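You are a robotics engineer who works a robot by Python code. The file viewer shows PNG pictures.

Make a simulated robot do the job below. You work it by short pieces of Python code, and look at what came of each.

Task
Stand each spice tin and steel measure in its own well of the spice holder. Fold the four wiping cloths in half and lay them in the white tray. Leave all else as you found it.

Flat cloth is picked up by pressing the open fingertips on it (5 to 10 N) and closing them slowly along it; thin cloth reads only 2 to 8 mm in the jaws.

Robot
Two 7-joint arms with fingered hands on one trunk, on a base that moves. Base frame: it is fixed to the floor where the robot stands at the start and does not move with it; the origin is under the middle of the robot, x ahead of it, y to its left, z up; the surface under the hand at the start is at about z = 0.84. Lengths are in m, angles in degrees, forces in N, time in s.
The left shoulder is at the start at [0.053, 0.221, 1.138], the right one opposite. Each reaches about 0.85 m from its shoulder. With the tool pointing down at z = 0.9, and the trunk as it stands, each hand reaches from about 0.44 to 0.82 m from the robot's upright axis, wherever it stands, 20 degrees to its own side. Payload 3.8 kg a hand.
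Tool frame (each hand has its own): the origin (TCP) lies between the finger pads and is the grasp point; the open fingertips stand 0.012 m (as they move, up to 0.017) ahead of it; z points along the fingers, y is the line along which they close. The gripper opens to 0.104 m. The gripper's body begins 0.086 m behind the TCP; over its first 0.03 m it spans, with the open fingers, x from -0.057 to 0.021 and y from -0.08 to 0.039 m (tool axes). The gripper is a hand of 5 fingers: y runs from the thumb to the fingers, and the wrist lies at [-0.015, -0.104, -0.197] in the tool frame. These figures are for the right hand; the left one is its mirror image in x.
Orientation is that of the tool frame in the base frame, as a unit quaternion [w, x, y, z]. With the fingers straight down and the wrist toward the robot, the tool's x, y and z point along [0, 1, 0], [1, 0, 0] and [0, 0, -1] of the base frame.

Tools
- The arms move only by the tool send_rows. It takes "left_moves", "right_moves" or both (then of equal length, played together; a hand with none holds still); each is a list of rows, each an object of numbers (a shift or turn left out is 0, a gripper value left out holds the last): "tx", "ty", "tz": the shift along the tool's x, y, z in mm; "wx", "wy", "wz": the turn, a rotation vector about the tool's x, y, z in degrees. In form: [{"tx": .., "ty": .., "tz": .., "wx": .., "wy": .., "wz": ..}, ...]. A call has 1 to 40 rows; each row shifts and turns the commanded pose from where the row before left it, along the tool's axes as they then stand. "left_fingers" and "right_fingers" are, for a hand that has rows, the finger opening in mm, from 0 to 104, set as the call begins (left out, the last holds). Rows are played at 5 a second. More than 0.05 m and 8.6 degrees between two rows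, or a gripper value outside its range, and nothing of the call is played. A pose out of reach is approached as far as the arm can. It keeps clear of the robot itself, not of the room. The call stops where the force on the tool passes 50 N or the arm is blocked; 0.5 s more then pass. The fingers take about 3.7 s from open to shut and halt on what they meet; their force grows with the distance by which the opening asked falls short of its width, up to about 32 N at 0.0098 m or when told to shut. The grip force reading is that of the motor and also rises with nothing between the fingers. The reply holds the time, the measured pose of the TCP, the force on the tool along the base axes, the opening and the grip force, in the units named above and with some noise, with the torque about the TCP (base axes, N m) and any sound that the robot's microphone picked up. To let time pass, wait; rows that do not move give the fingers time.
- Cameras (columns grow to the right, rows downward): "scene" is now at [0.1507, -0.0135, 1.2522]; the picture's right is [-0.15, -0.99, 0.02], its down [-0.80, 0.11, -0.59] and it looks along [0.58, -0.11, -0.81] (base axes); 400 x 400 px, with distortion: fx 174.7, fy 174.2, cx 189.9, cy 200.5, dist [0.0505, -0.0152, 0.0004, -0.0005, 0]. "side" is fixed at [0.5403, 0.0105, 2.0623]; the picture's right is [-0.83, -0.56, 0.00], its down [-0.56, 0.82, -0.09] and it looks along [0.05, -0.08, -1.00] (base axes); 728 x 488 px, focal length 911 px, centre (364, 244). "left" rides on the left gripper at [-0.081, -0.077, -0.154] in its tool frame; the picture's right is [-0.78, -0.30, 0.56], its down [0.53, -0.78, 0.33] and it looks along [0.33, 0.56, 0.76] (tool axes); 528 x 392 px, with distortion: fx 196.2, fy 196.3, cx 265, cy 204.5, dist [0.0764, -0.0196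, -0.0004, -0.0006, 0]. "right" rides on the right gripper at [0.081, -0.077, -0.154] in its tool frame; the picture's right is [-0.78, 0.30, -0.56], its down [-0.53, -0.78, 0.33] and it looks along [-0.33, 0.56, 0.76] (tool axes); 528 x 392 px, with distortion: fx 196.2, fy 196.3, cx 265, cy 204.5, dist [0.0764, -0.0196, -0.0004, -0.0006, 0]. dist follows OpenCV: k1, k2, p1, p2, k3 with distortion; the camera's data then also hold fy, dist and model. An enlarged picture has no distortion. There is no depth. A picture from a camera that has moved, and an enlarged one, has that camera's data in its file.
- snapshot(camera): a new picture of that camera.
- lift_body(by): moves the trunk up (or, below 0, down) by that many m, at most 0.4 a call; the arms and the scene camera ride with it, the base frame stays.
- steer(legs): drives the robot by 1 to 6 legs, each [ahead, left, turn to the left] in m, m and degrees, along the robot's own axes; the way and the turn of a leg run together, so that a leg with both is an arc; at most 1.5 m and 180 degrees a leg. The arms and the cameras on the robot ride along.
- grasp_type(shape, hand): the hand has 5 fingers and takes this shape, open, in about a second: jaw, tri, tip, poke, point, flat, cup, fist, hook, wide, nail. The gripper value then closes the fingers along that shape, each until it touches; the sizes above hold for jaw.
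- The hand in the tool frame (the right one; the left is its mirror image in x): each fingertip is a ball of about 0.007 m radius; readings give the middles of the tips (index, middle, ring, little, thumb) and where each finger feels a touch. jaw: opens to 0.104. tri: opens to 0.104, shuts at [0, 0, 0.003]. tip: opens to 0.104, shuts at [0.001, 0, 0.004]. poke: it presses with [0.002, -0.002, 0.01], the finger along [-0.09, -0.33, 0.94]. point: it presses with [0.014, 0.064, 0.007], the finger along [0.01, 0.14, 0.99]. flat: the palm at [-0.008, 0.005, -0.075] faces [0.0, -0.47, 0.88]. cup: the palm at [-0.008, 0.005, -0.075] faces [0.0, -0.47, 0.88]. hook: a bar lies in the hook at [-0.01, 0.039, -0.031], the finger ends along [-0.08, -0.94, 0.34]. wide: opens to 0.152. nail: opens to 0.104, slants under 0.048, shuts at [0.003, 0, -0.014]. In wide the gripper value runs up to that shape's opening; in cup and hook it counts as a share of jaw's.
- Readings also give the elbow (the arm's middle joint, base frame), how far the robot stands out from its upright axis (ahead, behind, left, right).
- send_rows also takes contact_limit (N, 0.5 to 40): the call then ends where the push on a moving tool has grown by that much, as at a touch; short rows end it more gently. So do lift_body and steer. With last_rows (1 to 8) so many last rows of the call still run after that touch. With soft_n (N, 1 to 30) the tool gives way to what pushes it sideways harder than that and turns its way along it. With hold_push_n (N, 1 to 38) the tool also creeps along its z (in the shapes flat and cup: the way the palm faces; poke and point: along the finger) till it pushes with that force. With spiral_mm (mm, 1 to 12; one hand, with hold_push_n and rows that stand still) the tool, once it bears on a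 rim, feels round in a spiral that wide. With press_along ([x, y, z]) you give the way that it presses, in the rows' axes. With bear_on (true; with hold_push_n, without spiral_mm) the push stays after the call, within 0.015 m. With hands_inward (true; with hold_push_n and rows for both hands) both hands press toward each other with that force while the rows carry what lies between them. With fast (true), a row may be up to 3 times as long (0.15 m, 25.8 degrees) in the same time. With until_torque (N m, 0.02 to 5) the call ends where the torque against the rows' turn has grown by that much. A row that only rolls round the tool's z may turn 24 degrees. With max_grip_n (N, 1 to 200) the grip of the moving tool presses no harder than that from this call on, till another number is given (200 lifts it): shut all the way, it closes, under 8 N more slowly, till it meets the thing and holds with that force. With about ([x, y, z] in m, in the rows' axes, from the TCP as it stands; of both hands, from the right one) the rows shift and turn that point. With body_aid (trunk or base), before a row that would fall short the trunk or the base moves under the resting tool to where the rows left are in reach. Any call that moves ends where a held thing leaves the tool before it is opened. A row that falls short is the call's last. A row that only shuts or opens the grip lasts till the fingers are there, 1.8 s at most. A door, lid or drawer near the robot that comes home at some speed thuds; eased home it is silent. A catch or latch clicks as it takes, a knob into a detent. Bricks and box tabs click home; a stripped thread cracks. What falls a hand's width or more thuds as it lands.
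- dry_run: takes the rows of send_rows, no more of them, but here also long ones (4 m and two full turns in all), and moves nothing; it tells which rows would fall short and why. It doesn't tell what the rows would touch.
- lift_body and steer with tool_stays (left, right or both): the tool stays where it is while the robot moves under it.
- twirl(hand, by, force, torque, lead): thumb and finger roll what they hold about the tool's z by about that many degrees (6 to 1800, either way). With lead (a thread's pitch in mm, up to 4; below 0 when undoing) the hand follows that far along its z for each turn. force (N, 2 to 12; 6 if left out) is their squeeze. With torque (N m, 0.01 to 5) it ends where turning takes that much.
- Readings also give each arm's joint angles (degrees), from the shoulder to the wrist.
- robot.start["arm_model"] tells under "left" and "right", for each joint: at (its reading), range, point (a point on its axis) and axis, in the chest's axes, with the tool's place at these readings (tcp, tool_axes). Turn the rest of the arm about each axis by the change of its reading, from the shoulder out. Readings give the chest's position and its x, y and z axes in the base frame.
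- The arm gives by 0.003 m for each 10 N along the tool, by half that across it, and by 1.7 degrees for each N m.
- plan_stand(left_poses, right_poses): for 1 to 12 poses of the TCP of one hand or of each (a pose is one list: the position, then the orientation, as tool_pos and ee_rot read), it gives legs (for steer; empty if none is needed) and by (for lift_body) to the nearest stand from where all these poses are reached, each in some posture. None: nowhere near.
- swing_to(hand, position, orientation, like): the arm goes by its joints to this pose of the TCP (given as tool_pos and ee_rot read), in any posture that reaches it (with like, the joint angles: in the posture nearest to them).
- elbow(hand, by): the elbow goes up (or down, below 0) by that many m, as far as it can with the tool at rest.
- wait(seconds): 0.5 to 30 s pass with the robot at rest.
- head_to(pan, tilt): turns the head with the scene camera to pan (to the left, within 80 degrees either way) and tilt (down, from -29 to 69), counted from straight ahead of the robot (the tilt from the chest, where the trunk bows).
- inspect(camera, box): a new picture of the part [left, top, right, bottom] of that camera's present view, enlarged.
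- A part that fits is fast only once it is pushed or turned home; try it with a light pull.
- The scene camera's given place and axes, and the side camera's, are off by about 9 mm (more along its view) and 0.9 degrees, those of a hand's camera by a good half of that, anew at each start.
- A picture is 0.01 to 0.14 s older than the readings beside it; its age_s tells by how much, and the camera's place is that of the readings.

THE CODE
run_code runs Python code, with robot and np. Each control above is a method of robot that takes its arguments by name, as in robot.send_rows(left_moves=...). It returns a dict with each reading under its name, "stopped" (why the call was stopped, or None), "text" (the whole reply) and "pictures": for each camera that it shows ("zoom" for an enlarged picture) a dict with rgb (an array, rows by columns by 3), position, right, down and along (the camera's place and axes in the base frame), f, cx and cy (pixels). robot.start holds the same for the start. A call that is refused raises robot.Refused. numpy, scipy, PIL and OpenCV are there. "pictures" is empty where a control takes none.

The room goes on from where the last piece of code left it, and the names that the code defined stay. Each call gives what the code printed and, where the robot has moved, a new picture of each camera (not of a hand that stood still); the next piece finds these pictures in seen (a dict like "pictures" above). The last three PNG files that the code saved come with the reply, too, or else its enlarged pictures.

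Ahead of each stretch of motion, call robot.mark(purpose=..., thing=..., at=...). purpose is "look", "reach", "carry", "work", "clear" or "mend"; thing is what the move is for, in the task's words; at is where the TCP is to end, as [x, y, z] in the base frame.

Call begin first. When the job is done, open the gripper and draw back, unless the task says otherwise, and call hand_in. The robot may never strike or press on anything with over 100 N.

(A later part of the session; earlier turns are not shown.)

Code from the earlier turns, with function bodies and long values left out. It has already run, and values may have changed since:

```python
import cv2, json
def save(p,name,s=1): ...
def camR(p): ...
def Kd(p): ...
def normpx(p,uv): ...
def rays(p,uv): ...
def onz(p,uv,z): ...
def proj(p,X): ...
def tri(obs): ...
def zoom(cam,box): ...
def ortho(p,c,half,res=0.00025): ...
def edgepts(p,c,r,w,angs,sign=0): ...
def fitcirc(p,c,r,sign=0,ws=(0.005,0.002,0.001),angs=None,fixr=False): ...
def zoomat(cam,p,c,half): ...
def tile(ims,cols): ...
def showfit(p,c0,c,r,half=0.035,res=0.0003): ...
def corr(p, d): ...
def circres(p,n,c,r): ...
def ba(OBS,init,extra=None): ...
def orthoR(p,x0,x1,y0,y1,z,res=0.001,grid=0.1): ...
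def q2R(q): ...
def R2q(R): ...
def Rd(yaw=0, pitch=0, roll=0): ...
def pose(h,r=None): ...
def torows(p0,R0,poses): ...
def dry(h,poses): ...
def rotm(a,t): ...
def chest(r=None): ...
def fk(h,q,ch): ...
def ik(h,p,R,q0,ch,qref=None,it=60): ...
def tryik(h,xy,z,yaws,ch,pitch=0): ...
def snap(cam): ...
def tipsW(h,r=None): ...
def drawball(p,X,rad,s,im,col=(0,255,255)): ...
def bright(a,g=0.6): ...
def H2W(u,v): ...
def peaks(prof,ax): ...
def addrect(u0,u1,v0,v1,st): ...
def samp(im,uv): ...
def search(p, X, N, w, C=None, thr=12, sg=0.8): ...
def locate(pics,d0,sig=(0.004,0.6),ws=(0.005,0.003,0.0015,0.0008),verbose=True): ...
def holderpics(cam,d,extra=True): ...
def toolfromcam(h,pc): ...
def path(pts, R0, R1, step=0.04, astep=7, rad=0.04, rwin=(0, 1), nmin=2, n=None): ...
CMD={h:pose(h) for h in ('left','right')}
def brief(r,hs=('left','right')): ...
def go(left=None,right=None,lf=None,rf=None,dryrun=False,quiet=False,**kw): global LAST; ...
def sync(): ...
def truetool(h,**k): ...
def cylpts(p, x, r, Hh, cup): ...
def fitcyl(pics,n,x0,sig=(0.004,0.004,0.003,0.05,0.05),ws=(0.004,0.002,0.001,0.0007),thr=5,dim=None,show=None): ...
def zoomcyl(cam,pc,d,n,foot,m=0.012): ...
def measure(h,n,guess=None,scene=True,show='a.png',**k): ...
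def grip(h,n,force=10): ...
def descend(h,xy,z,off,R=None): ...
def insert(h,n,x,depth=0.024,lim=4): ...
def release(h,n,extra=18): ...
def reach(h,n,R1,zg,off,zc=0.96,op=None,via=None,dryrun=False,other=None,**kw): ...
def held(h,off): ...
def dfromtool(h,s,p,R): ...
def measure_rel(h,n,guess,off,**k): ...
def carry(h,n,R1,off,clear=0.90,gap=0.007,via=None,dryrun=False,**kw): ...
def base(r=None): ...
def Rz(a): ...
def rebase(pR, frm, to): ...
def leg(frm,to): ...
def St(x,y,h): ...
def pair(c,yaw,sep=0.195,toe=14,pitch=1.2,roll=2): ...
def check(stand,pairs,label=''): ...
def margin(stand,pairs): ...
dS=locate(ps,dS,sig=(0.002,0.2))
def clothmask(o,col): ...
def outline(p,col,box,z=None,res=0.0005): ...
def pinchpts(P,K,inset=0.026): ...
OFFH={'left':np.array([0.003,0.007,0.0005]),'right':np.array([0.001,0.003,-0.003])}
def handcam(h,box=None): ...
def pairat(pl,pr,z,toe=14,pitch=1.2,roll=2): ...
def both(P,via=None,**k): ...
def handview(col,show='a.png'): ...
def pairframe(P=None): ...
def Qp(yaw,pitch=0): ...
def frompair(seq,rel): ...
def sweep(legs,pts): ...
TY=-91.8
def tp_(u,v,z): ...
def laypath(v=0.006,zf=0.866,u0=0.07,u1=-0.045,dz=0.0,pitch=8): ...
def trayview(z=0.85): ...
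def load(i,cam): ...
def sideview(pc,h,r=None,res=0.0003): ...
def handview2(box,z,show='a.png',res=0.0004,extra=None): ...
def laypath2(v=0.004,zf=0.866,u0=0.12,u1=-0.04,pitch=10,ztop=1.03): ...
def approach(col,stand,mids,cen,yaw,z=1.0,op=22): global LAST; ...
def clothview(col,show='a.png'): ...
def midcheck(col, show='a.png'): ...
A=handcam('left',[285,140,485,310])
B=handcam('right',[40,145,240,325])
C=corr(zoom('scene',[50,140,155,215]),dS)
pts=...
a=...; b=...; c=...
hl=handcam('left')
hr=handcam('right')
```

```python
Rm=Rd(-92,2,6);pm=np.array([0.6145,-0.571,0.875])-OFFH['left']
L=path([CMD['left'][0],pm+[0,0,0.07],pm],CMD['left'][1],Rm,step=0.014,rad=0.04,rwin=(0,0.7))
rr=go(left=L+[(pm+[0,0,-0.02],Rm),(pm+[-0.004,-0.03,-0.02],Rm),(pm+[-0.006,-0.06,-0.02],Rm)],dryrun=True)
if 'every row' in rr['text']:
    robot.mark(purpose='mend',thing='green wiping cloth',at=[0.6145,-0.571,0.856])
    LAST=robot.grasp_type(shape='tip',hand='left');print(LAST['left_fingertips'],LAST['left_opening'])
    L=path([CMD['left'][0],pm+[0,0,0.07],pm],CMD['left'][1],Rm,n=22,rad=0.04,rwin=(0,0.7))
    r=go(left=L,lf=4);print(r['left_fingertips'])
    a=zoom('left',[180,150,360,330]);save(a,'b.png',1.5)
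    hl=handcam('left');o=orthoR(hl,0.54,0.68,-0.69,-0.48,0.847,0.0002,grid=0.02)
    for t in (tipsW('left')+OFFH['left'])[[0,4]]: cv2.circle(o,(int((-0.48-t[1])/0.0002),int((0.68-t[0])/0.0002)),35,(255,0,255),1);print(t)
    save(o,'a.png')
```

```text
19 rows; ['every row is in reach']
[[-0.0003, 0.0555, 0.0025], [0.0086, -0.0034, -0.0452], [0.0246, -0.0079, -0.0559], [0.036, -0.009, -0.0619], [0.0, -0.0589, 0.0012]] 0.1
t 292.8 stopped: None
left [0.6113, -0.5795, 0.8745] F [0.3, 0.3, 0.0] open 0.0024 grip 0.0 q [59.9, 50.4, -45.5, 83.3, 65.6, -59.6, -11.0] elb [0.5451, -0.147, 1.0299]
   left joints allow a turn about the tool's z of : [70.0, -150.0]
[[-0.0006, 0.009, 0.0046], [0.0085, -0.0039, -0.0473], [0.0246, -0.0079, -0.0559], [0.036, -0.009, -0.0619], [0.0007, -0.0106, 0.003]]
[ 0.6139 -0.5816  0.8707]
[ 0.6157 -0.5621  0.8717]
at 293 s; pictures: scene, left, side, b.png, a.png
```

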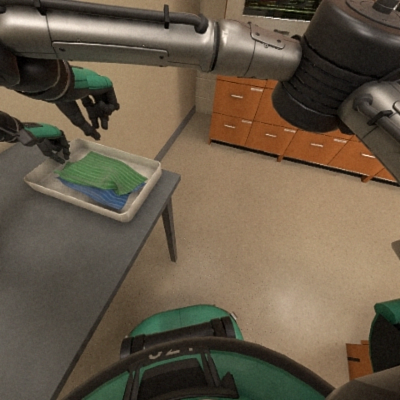

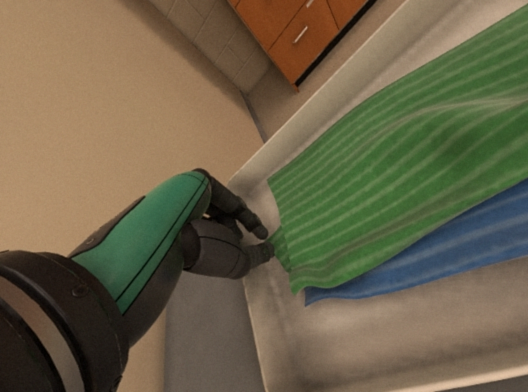

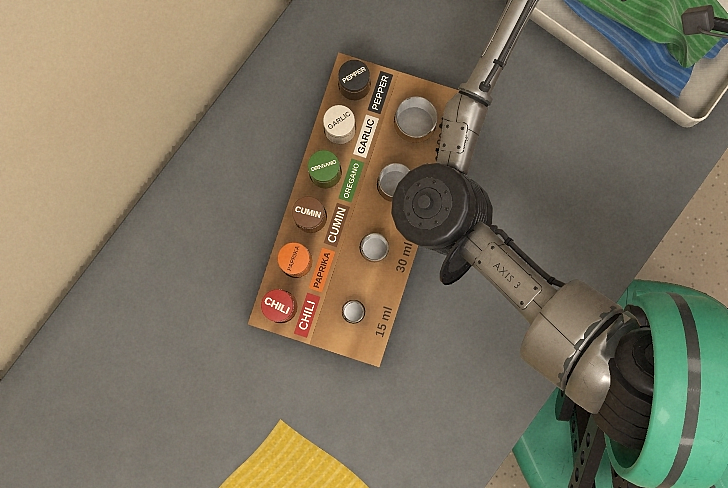

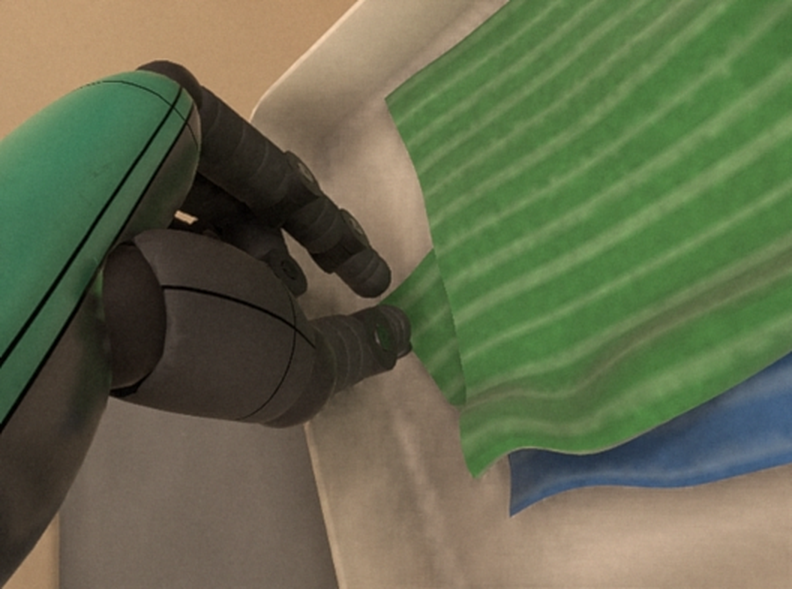

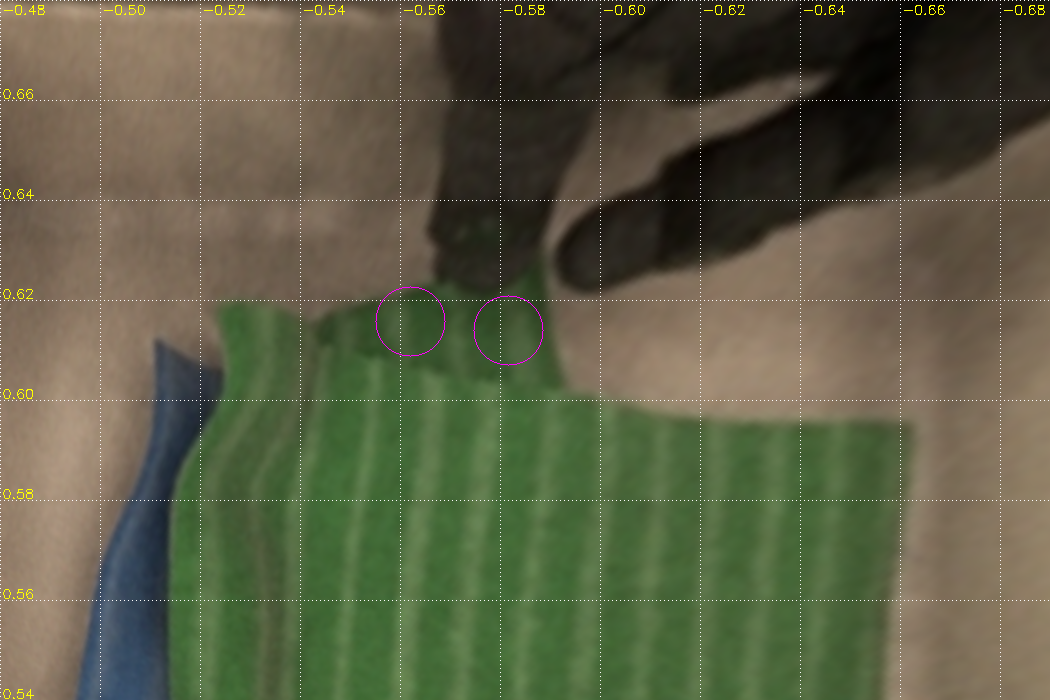

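```python
p=np.array([0.6135,-0.5695,0.859])-OFFH['left']
go(left=path([CMD['left'][0],p],CMD['left'][1],Rm,n=4),quiet=True)
r=go(left=[CMD['left']]*5,hold_push_n=5)
p,R_=CMD['left']
L=path([p,p+[-0.004,-0.046,0]],R_,R_,n=12)
r=go(left=L,hold_push_n=5);print(r['left_fingertips'])
a=zoom('left',[180,120,400,330]);save(a,'b.png',1.5)
hl=handcam('left');o=orthoR(hl,0.50,0.68,-0.69,-0.48,0.847,0.00022,grid=0.02)
for t in (tipsW('left')+OFFH['left'])[[0,4]]: cv2.circle(o,(int((-0.48-t[1])/0.00022),int((0.68-t[0])/0.00022)),32,(255,0,255),1);print(t)
save(o,'a.png')
```

```text
left off by [-0.3 -1.8 -2.5] 0.3
t 295.3 stopped: None
left [0.6102, -0.5783, 0.856] F [-0.3, 0.3, 5.1] open 0.0031 grip 0.1 q [58.0, 50.2, -45.7, 82.9, 65.0, -57.3, -11.3] elb [0.542, -0.1451, 1.023]
   left_mean force : [-0.39, 0.32, 3.65]
   left_touch : [None, None, None, None, [-0.0034, -0.0132, 0.0127]]
   right_mean force : [-0.23, 0.71, -0.25]
   left joints allow a turn about the tool's z of : [70.0, -150.0]
t 298.2 stopped: None
left [0.607, -0.6235, 0.8565] F [0.4, 2.8, 4.3] open 0.0003 grip 0.6 q [63.7, 41.1, -47.5, 72.0, 62.5, -58.2, -13.7] elb [0.5279, -0.1931, 1.0222]
   left_touch : [None, None, None, None, [-0.0016, -0.0146, 0.0115]]
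   left joints allow a turn about the tool's z of : [50.0, -130.0]
[[-0.0019, 0.0047, 0.0042], [0.0089, -0.0041, -0.0485], [0.0245, -0.0076, -0.0572], [0.0363, -0.0074, -0.0632], [0.0012, -0.012, 0.003]]
[ 0.6084 -0.6213  0.8528]
[ 0.6119 -0.6047  0.8537]
at 298 s; pictures: scene, left, side, b.png, a.png
```

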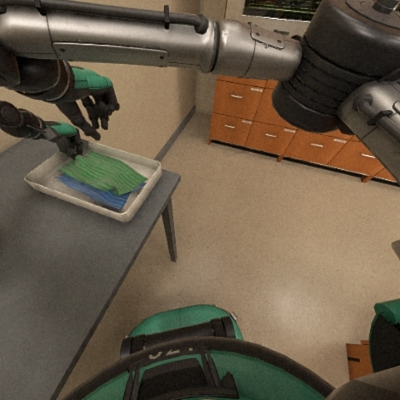

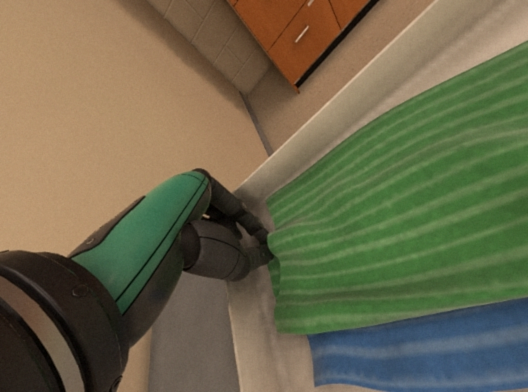

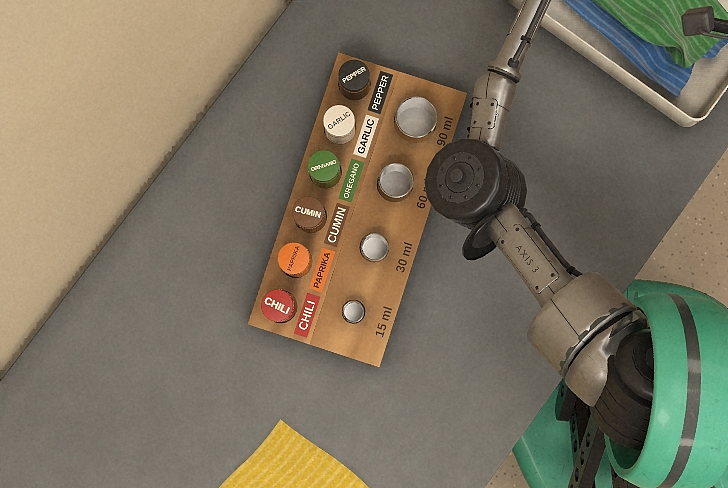

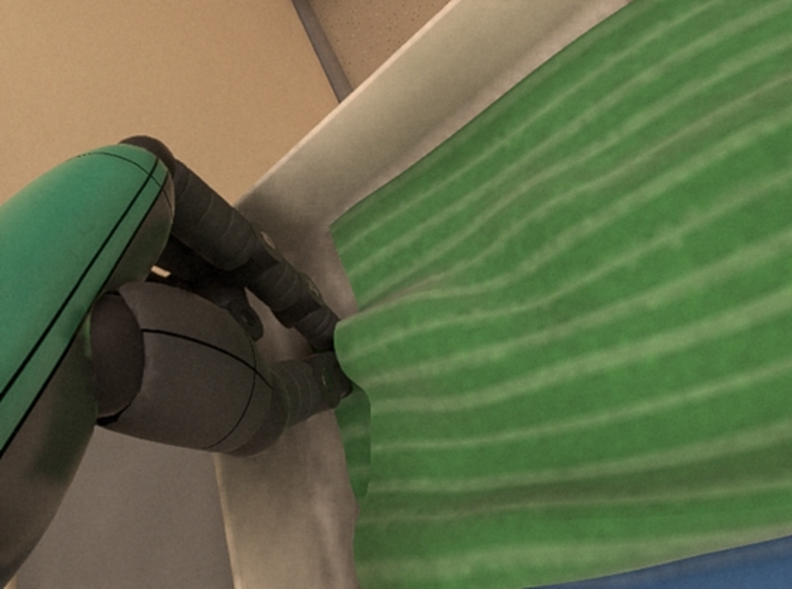

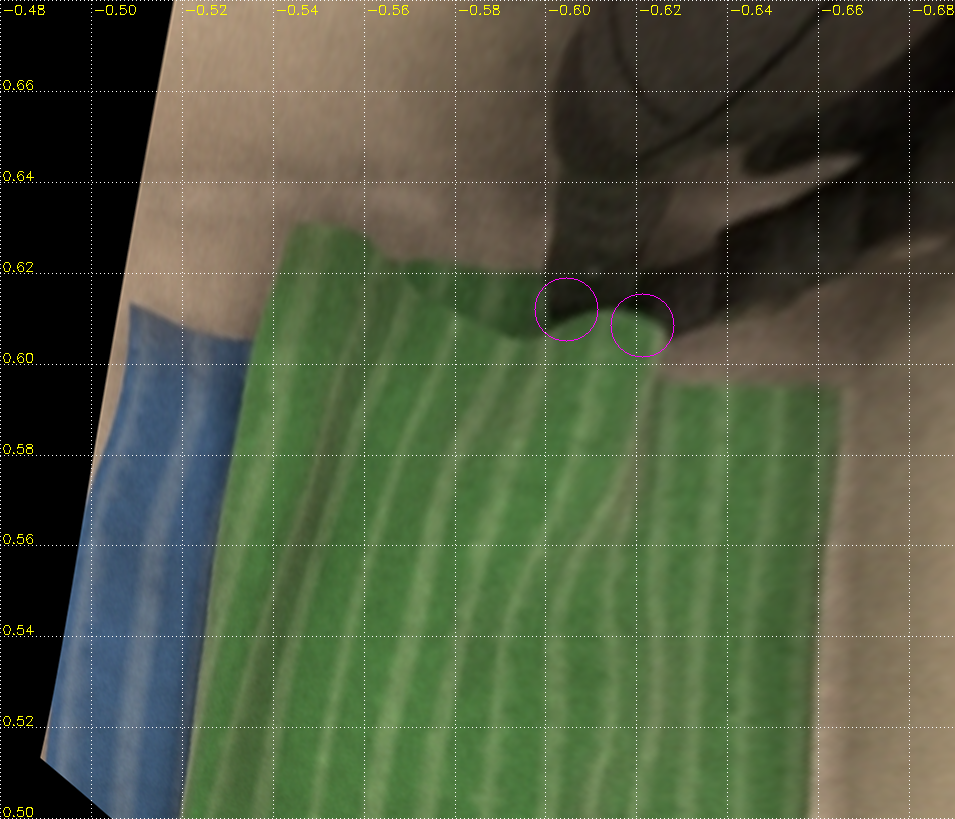

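```python
p,R_=CMD['left']
r=go(left=path([p,p+[-0.001,-0.009,0]],R_,R_,n=3),hold_push_n=5)
p,R_=CMD['left']
robot.mark(purpose='clear',thing='green wiping cloth',at=[0.583,-0.53,1.04])
L=path([p,p+[0.003,0,0.035],p+[0.0,0.02,0.08],np.array([0.58,-0.5325,1.0425])],R_,Rd(TY+8-14,0.6,-2),step=0.022,rad=0.03,rwin=(0.3,1))
r=go(left=L);trayview()
a=zoom('left',[285,140,485,310]);b=zoom('right',[40,145,240,325]);save(tile([a['rgb'],b['rgb']],2),'c.png',1.7)
```

```text
t 299.2 stopped: None
left [0.6063, -0.6321, 0.8565] F [-0.1, 2.8, 4.6] open 0.0 grip 0.4 q [64.8, 39.3, -47.8, 69.6, 62.0, -58.2, -14.2] elb [0.5252, -0.2028, 1.023]
   left_touch : [None, None, None, None, [-0.002, -0.0157, 0.0123]]
   left joints allow a turn about the tool's z of : [40.0, -120.0]
left off by [ 0.8 -0.7 -2.3] 0.4
t 302.3 stopped: None
left [0.5808, -0.5332, 1.0402] F [0.1, -0.3, 0.4] open 0.0041 grip 0.0 q [72.8, 54.2, -36.9, 88.5, 82.1, -83.4, -10.6] elb [0.5611, -0.146, 1.0789]
   left joints allow a turn about the tool's z of : [70.0, -170.0]
at 302 s; pictures: scene, left, side, a.png, b.png, c.png
```

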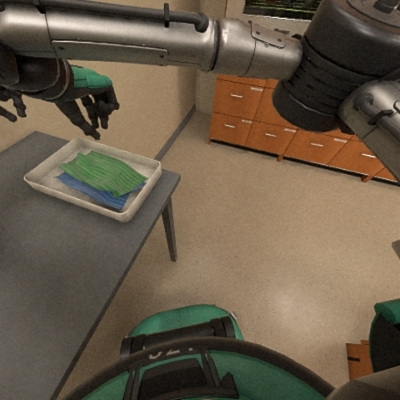

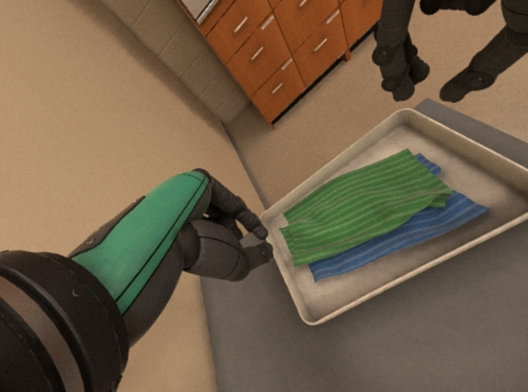

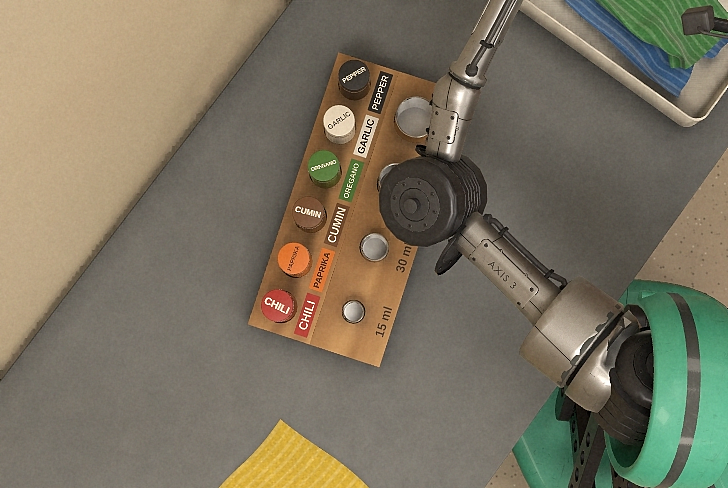

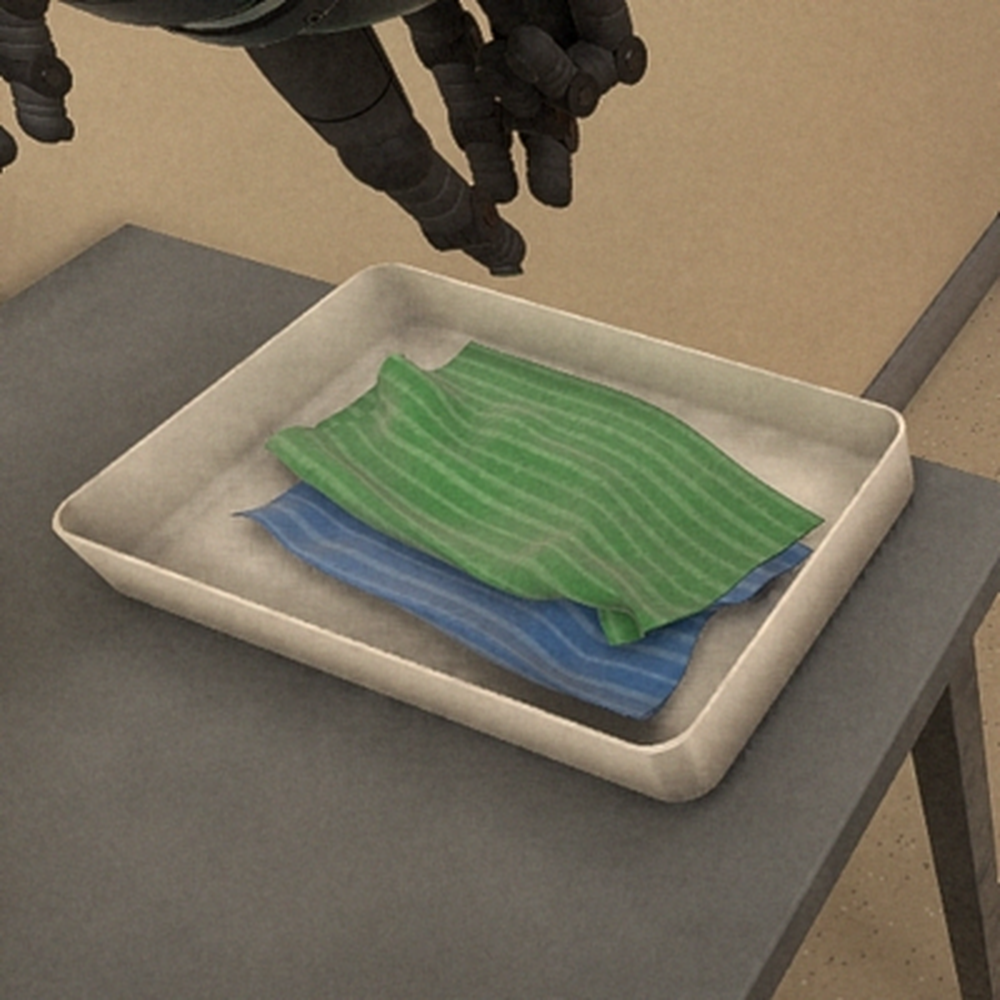

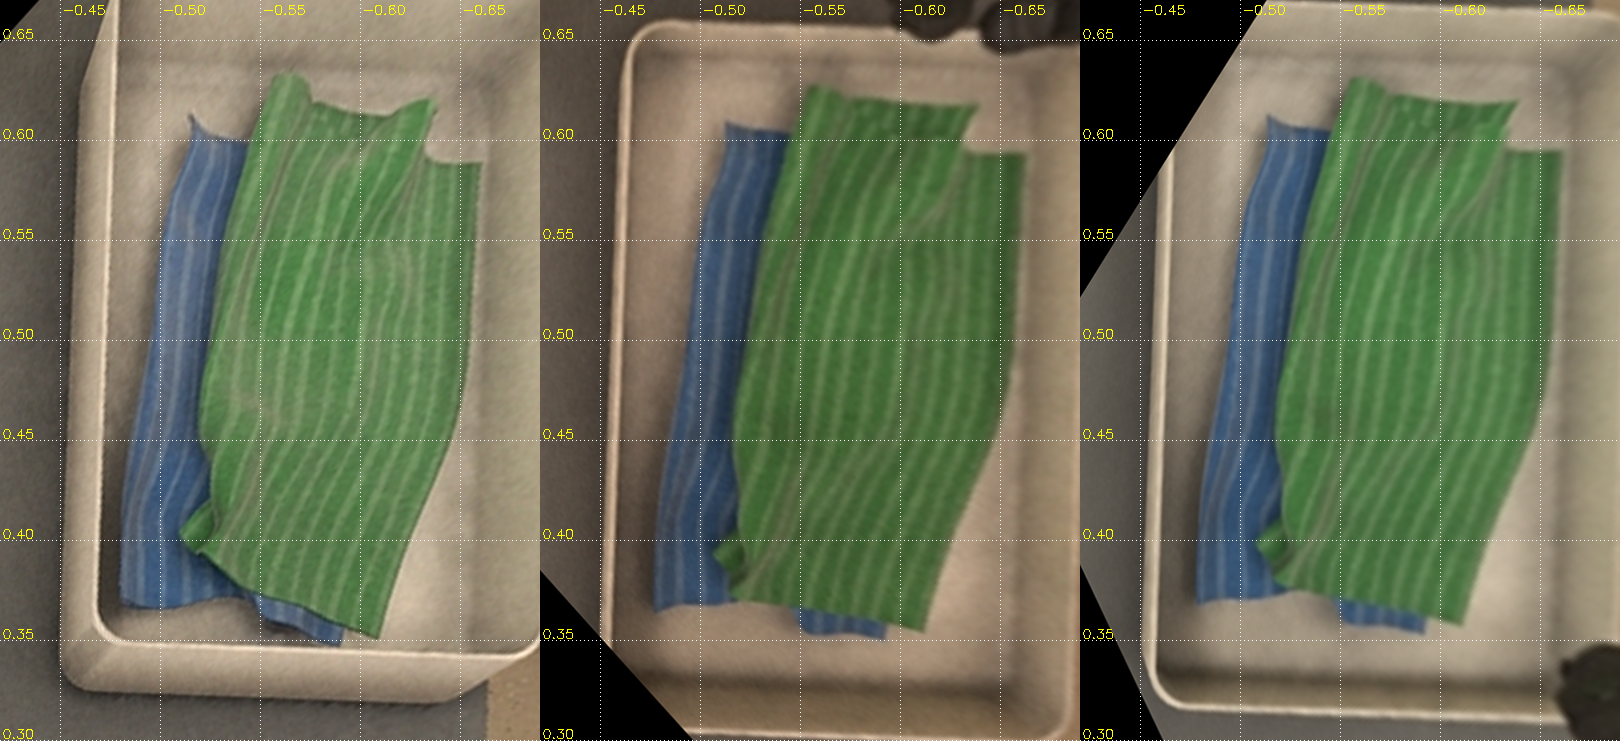

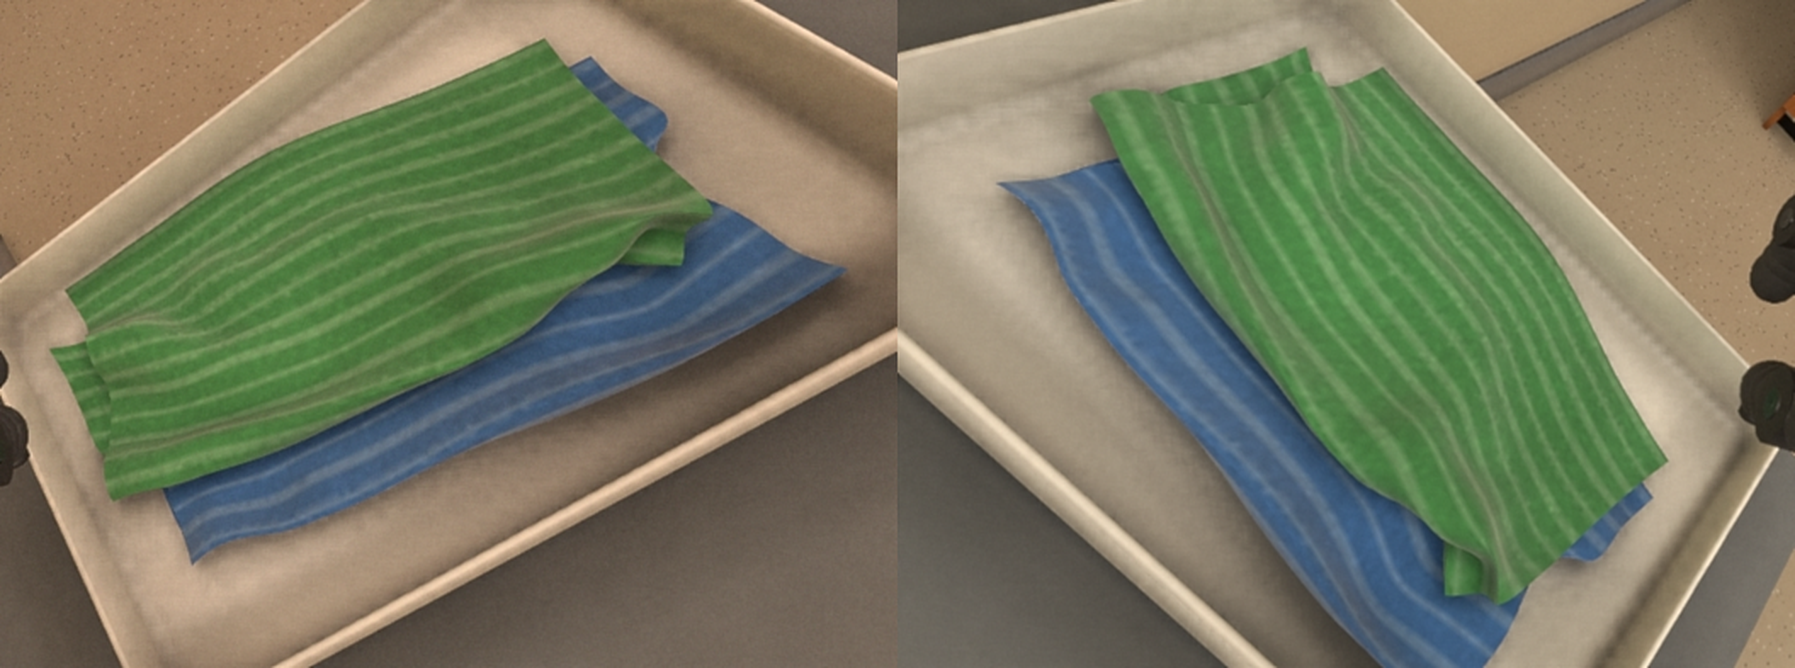

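```python
cur=base();print(cur)
for st in (St(0.055,-0.15,27),St(0.055,-0.13,22),St(0.05,-0.10,24)):
    seq={'left':[],'right':[]}
    for z in (1.02,0.93,0.852):
        PP=pairat([0.467,0.403],[0.452,0.207],z,pitch=0.2)
        for h in seq: seq[h].append(rebase(PP[h],st,cur))
    a={h+'_moves':torows(*CMD[h],seq[h]) for h in seq}
    r=robot.dry_run(**a);print(st,[l for l in r['text'].split('\n') if 'fingertips' not in l],np.round(seq['left'][0][0],3),np.round(seq['right'][0][0],3))
    print(sweep([leg(cur,st)],[seq['left'][0][0],seq['right'][0][0]])[:,[3,5]].max(0))
```

```text
(array([ 0.0576, -0.151 ,  0.    ]), -61.9)
(array([ 0.055, -0.15 ,  0.   ]), 27) ['every row is in reach'] [ 0.611 -0.549  1.02 ] [ 0.419 -0.54   1.023]
[0.739 0.584]
(array([ 0.055, -0.13 ,  0.   ]), 22) ['every row is in reach'] [ 0.624 -0.502  1.019] [ 0.432 -0.509  1.023]
[0.726 0.575]
(array([ 0.05, -0.1 ,  0.  ]), 24) ['every row is in reach'] [ 0.582 -0.528  1.02 ] [ 0.389 -0.529  1.023]
[0.71  0.565]
at 302 s; pictures: scene, side
```

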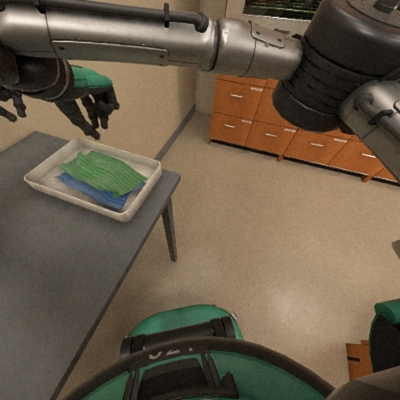

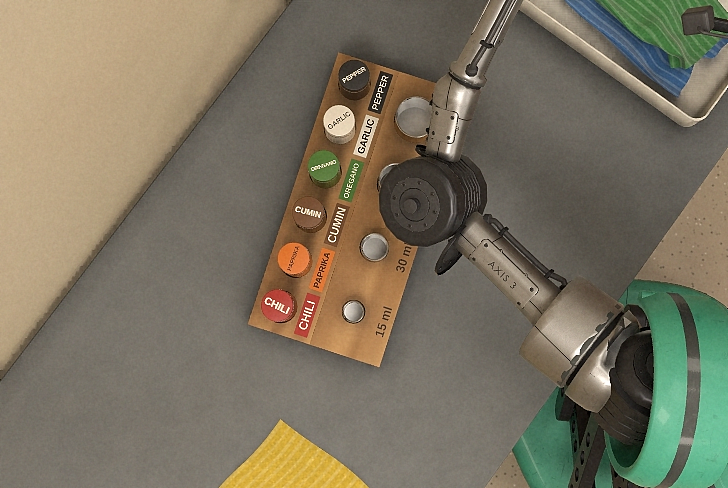

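```python
robot.mark(purpose='reach',thing='yellow wiping cloth',at=[0.456,0.305,0.853])
LAST=robot.grasp_type(shape='tri',hand='left')
LAST=robot.steer(legs=[leg(base(),St(0.055,-0.135,23))]);sync();brief(LAST);print(LAST['robot x, y, heading'])
out=clothview('yellow')
```

```text
t 307.4 stopped: None
left [0.4795, 0.3478, 1.0396] F [0.2, 0.2, 0.5] open 0.0983 grip 0.1 q [72.7, 54.3, -36.9, 88.6, 82.1, -83.3, -10.6] elb [0.0912, 0.3631, 1.0787]
right [0.4786, 0.1628, 1.0455] F [-0.7, -0.2, -0.4] open 0.0143 grip 0.0 q [108.2, 2.2, -85.5, 91.9, 52.1, -101.8, 95.4] elb [0.4489, -0.1921, 1.1901]
[0.0556, -0.136, 22.9]
scene [[0.578, 0.416], [0.562, 0.174], [0.318, 0.193], [0.334, 0.436]] ({'left': array([0.4566, 0.3995]), 'right': array([0.4427, 0.2032])}, np.float64(-4.515525320732928))
left [[0.59, 0.424], [0.574, 0.182], [0.332, 0.197], [0.351, 0.444]] ({'left': array([0.4669, 0.4105]), 'right': array([0.4522, 0.2077])}, np.float64(-4.275841112628947))
right [[0.583, 0.423], [0.567, 0.183], [0.34, 0.198], [0.464, 0.434]] ({'left': array([0.5211, 0.3984]), 'right': array([0.4502, 0.2088])}, np.float64(-4.132686623165202))
at 307 s; pictures: scene, right, left, side, a.png
```

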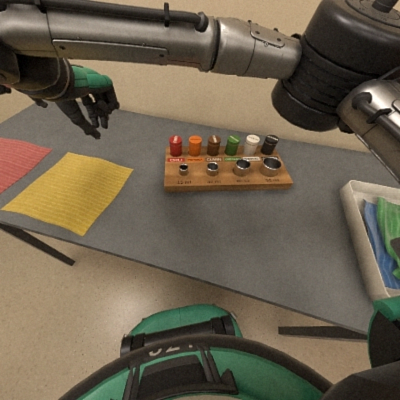

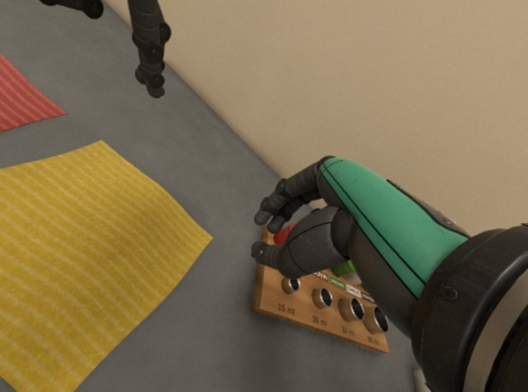

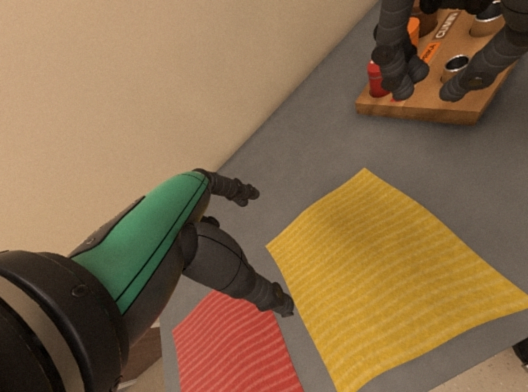

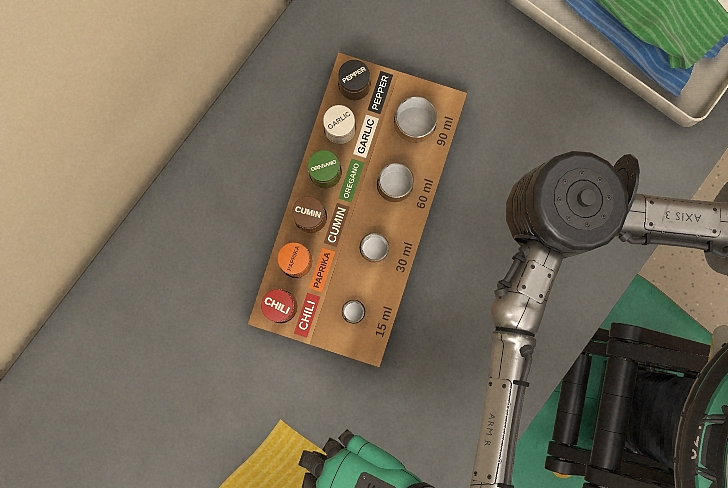

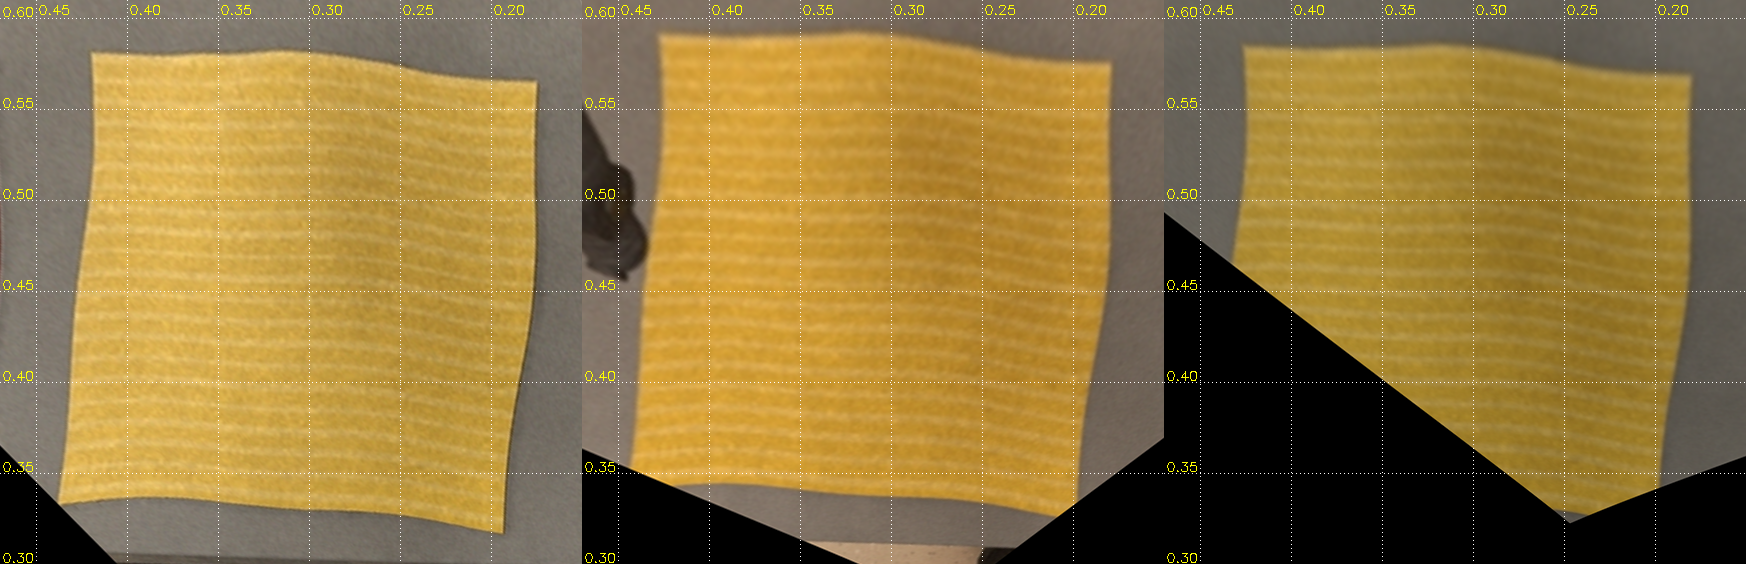

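```python
PP=pairat([0.469,0.408],[0.448,0.210],0.860,pitch=0.2)
pa=both(PP,via=np.array([0,0,0.05]),step=0.022)
rr=go(**pa,dryrun=True)
if 'every row' in rr['text']:
    r=go(**pa,lf=56,rf=56);print(r['left_fingertips'],r['right_fingertips'],r['left_ft_torque'],r['right_ft_torque'])
    TQ0={h:np.array(r[h+'_ft_torque']) for h in ('left','right')}
    midcheck('yellow')
```

```text
11 rows; ['every row is in reach']
t 309.9 stopped: None
left [0.4656, 0.4014, 0.8592] F [0.2, 0.0, 0.5] open 0.0561 grip 0.1 q [53.6, 54.6, -36.3, 77.1, 86.1, -67.8, -36.5] elb [0.063, 0.3519, 1.0261]
right [0.4474, 0.207, 0.8634] F [-0.4, 0.4, 0.6] open 0.0544 grip 0.0 q [88.4, -8.0, -93.2, 76.9, 43.5, -91.9, 101.9] elb [0.4211, -0.1482, 1.0871]
   left joints allow a turn about the tool's z of : [50.0, -180.0]
   right joints allow a turn about the tool's z of : [30.0, -150.0]
[[-0.0079, 0.0352, 0.0044], [0.009, 0.0362, 0.0046], [0.0249, -0.0064, -0.0554], [0.0368, -0.0084, -0.0619], [-0.0001, -0.0364, 0.0029]] [[0.009, 0.0353, 0.0036], [-0.009, 0.0352, 0.0038], [-0.0248, -0.007, -0.0554], [-0.0359, -0.008, -0.0618], [0.0005, -0.0358, 0.0026]] [0.02, 0.05, 0.0] [-0.07, -0.02, -0.02]
left tcp [0.4686 0.4084 0.8597] tips z [0.8558 0.855  0.8566]
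right tcp [0.4484 0.21   0.8604] tips z [0.8574 0.8567 0.8575]
at 310 s; pictures: scene, right, left, side, a.png
```

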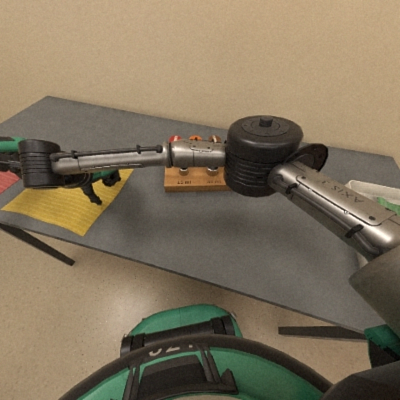

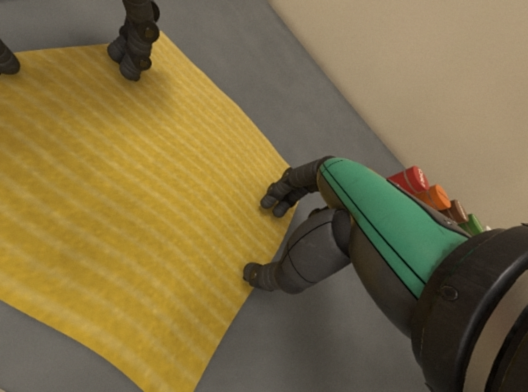

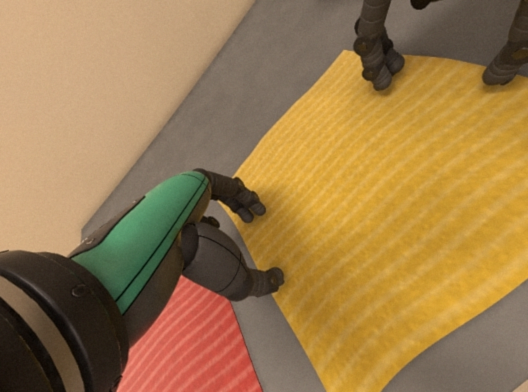

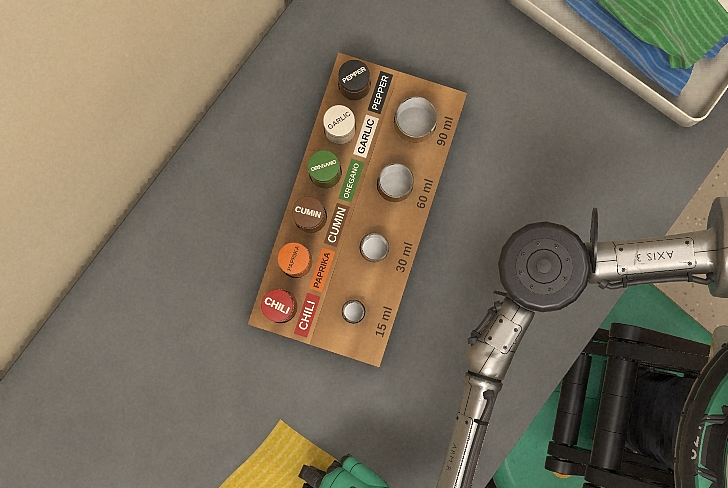

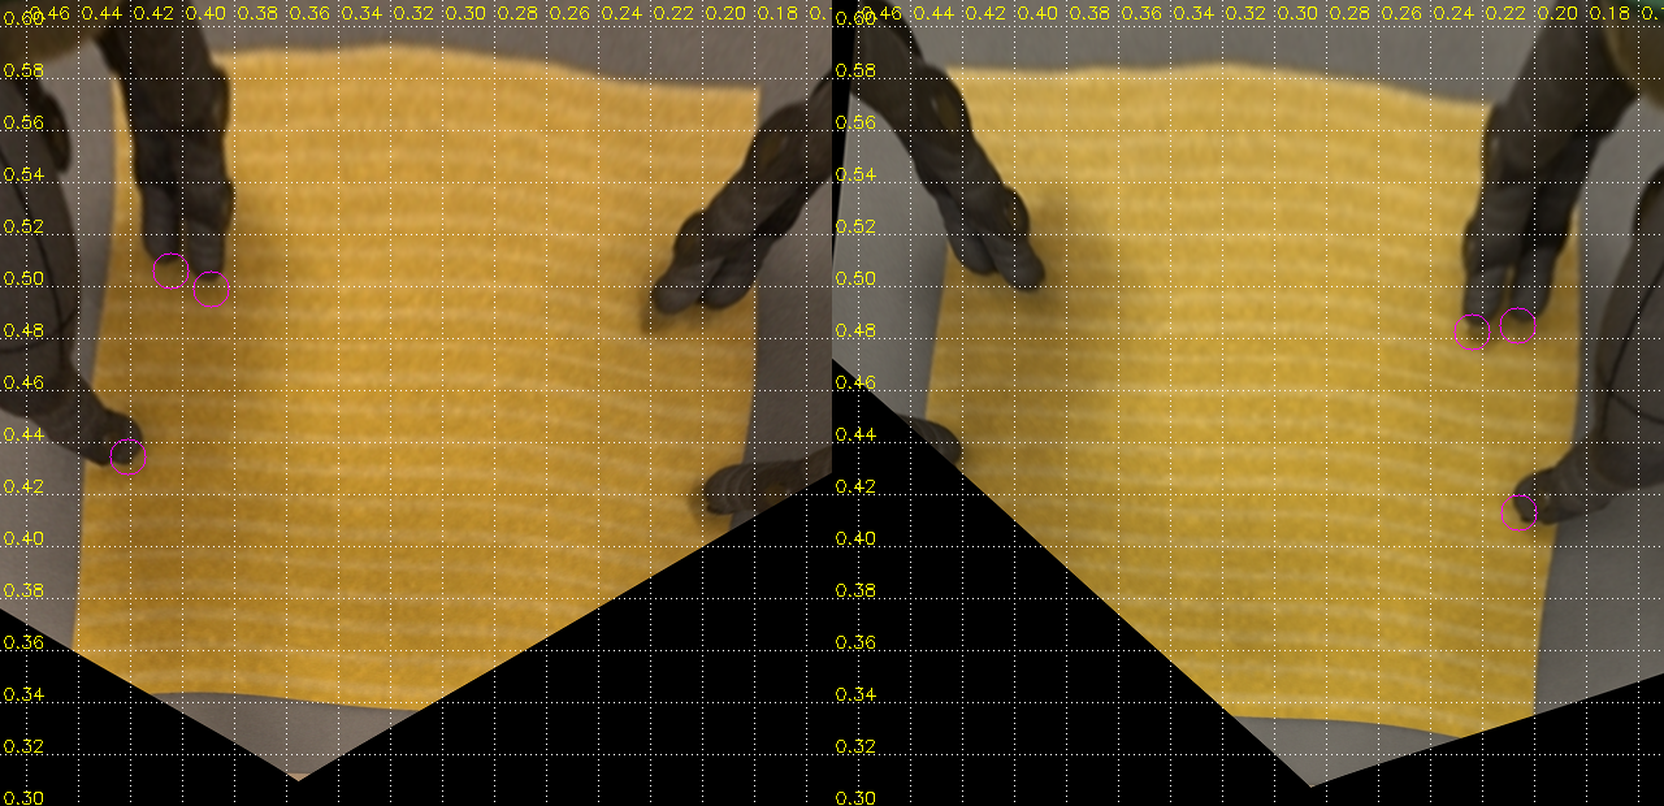

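```python
robot.mark(purpose='work',thing='yellow wiping cloth',at=[0.4585,0.309,0.852])
PP=pairat([0.469,0.408],[0.449,0.210],0.856,pitch=0.2); go(**both(PP,step=0.007),quiet=True)
r=go(left=[CMD['left']]*4,right=[CMD['right']]*4,hold_push_n=8)
for h in ('left','right'):
    tq=np.array(r[h+'_ft_torque'])-TQ0[h];R_=pose(h)[1];print(h,r[h+'_fingertips'],'torque tool',R_.inv().apply(tq).round(3),'F tool',R_.inv().apply(r[h+'_force']).round(1),r.get(h+'_touch'))
```

```text
left off by [ 0.5 -0.2 -3.8] 0.4
right off by [-0.2  0.1 -4.3] 0.3
t 312.0 stopped: None
left [0.4665, 0.4008, 0.8517] F [0.9, 0.2, 8.7] open 0.0561 grip 0.1 q [52.8, 54.1, -36.4, 76.5, 85.8, -66.7, -37.2] elb [0.0638, 0.351, 1.0232]
right [0.4478, 0.2071, 0.8547] F [-0.4, 0.0, 8.3] open 0.0558 grip 0.0 q [87.4, -7.8, -93.7, 76.5, 42.6, -90.6, 101.9] elb [0.4211, -0.149, 1.082]
   left_mean force : [0.72, 0.34, 4.87]
   right_mean force : [-0.46, 0.28, 4.95]
   left joints allow a turn about the tool's z of : [50.0, -180.0]
   right joints allow a turn about the tool's z of : [30.0, -150.0]
left [[-0.0079, 0.0352, 0.0044], [0.0096, 0.036, 0.0042], [0.0249, -0.0064, -0.0554], [0.0368, -0.0084, -0.0619], [-0.0001, -0.0364, 0.0029]] torque tool [-0.018  0.07  -0.009] F tool [ 0.2  0.9 -8.7] None
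right [[0.009, 0.0353, 0.0036], [-0.0088, 0.0347, 0.003], [-0.0248, -0.007, -0.0554], [-0.0359, -0.008, -0.0618], [0.0005, -0.0358, 0.0026]] torque tool [-0.001 -0.     0.02 ] F tool [ 0.4 -0.3 -8.3] None
at 312 s; pictures: scene, right, left, side
```

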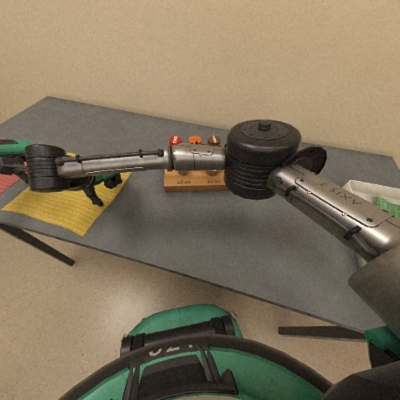

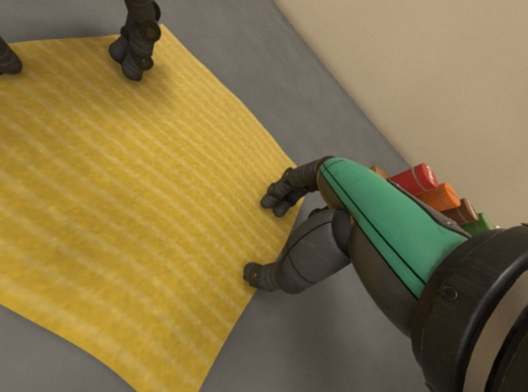

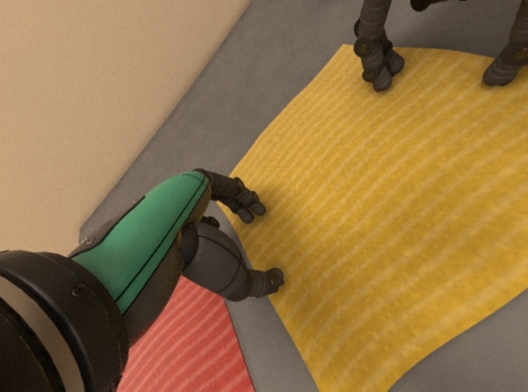

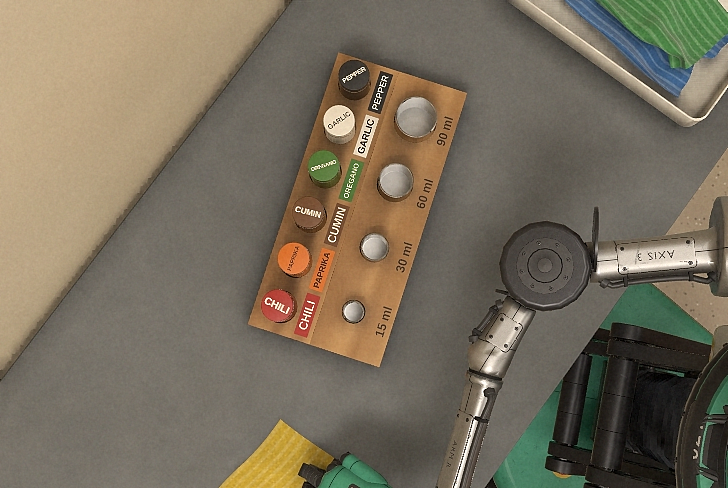

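```python
r=go(left=[CMD['left']]*7,right=[CMD['right']]*7,hold_push_n=8,lf=26,rf=26,max_grip_n=15)
for h in ('left','right'):
    tq=np.array(r[h+'_ft_torque'])-TQ0[h];R_=pose(h)[1];print(h,r[h+'_fingertips'],'torque tool',R_.inv().apply(tq).round(3),r.get(h+'_touch'))
midcheck('yellow')
a=zoom('left',[200,170,340,310]);b=zoom('right',[0,0,180,180]);c=zoom('right',[195,170,335,310]);d=zoom('left',[340,10,500,170])
save(tile([cv2.resize(x['rgb'],(500,500)) for x in (a,b,c,d)],2),'b.png')
```

```text
right off by [ 2.  -0.3 -1. ] 0.4
t 314.6 stopped: None
left [0.4673, 0.4003, 0.8506] F [2.7, 1.0, 9.0] open 0.0136 grip 0.7 q [52.6, 54.1, -36.2, 76.5, 85.9, -66.4, -37.3] elb [0.063, 0.351, 1.0221]
right [0.4498, 0.2068, 0.8537] F [2.0, 0.0, 10.1] open 0.018 grip 0.8 q [87.4, -7.9, -93.9, 76.4, 42.1, -90.6, 102.1] elb [0.4198, -0.1492, 1.0811]
   left_mean force : [1.68, 0.69, 7.05]
   right_mean force : [2.43, 1.25, 7.45]
   left joints allow a turn about the tool's z of : [50.0, -180.0]
   right joints allow a turn about the tool's z of : [30.0, -150.0]
left [[-0.0081, 0.0084, 0.0036], [0.0091, 0.0133, 0.0031], [0.0249, -0.0072, -0.0575], [0.0358, -0.0085, -0.0636], [-0.0011, -0.0107, 0.0008]] torque tool [-0.102 -0.017  0.003] None
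right [[0.008, 0.0105, 0.0025], [-0.0084, 0.0178, 0.0036], [-0.0248, -0.0071, -0.0586], [-0.0356, -0.0067, -0.0651], [-0.0001, -0.0118, 0.0011]] torque tool [-0.111 -0.077  0.025] None
left tcp [0.4703 0.4073 0.8511] tips z [0.8479 0.8479 0.8502]
right tcp [0.4508 0.2098 0.8507] tips z [0.8487 0.8471 0.8494]
at 315 s; pictures: scene, right, left, side, a.png, b.png
```

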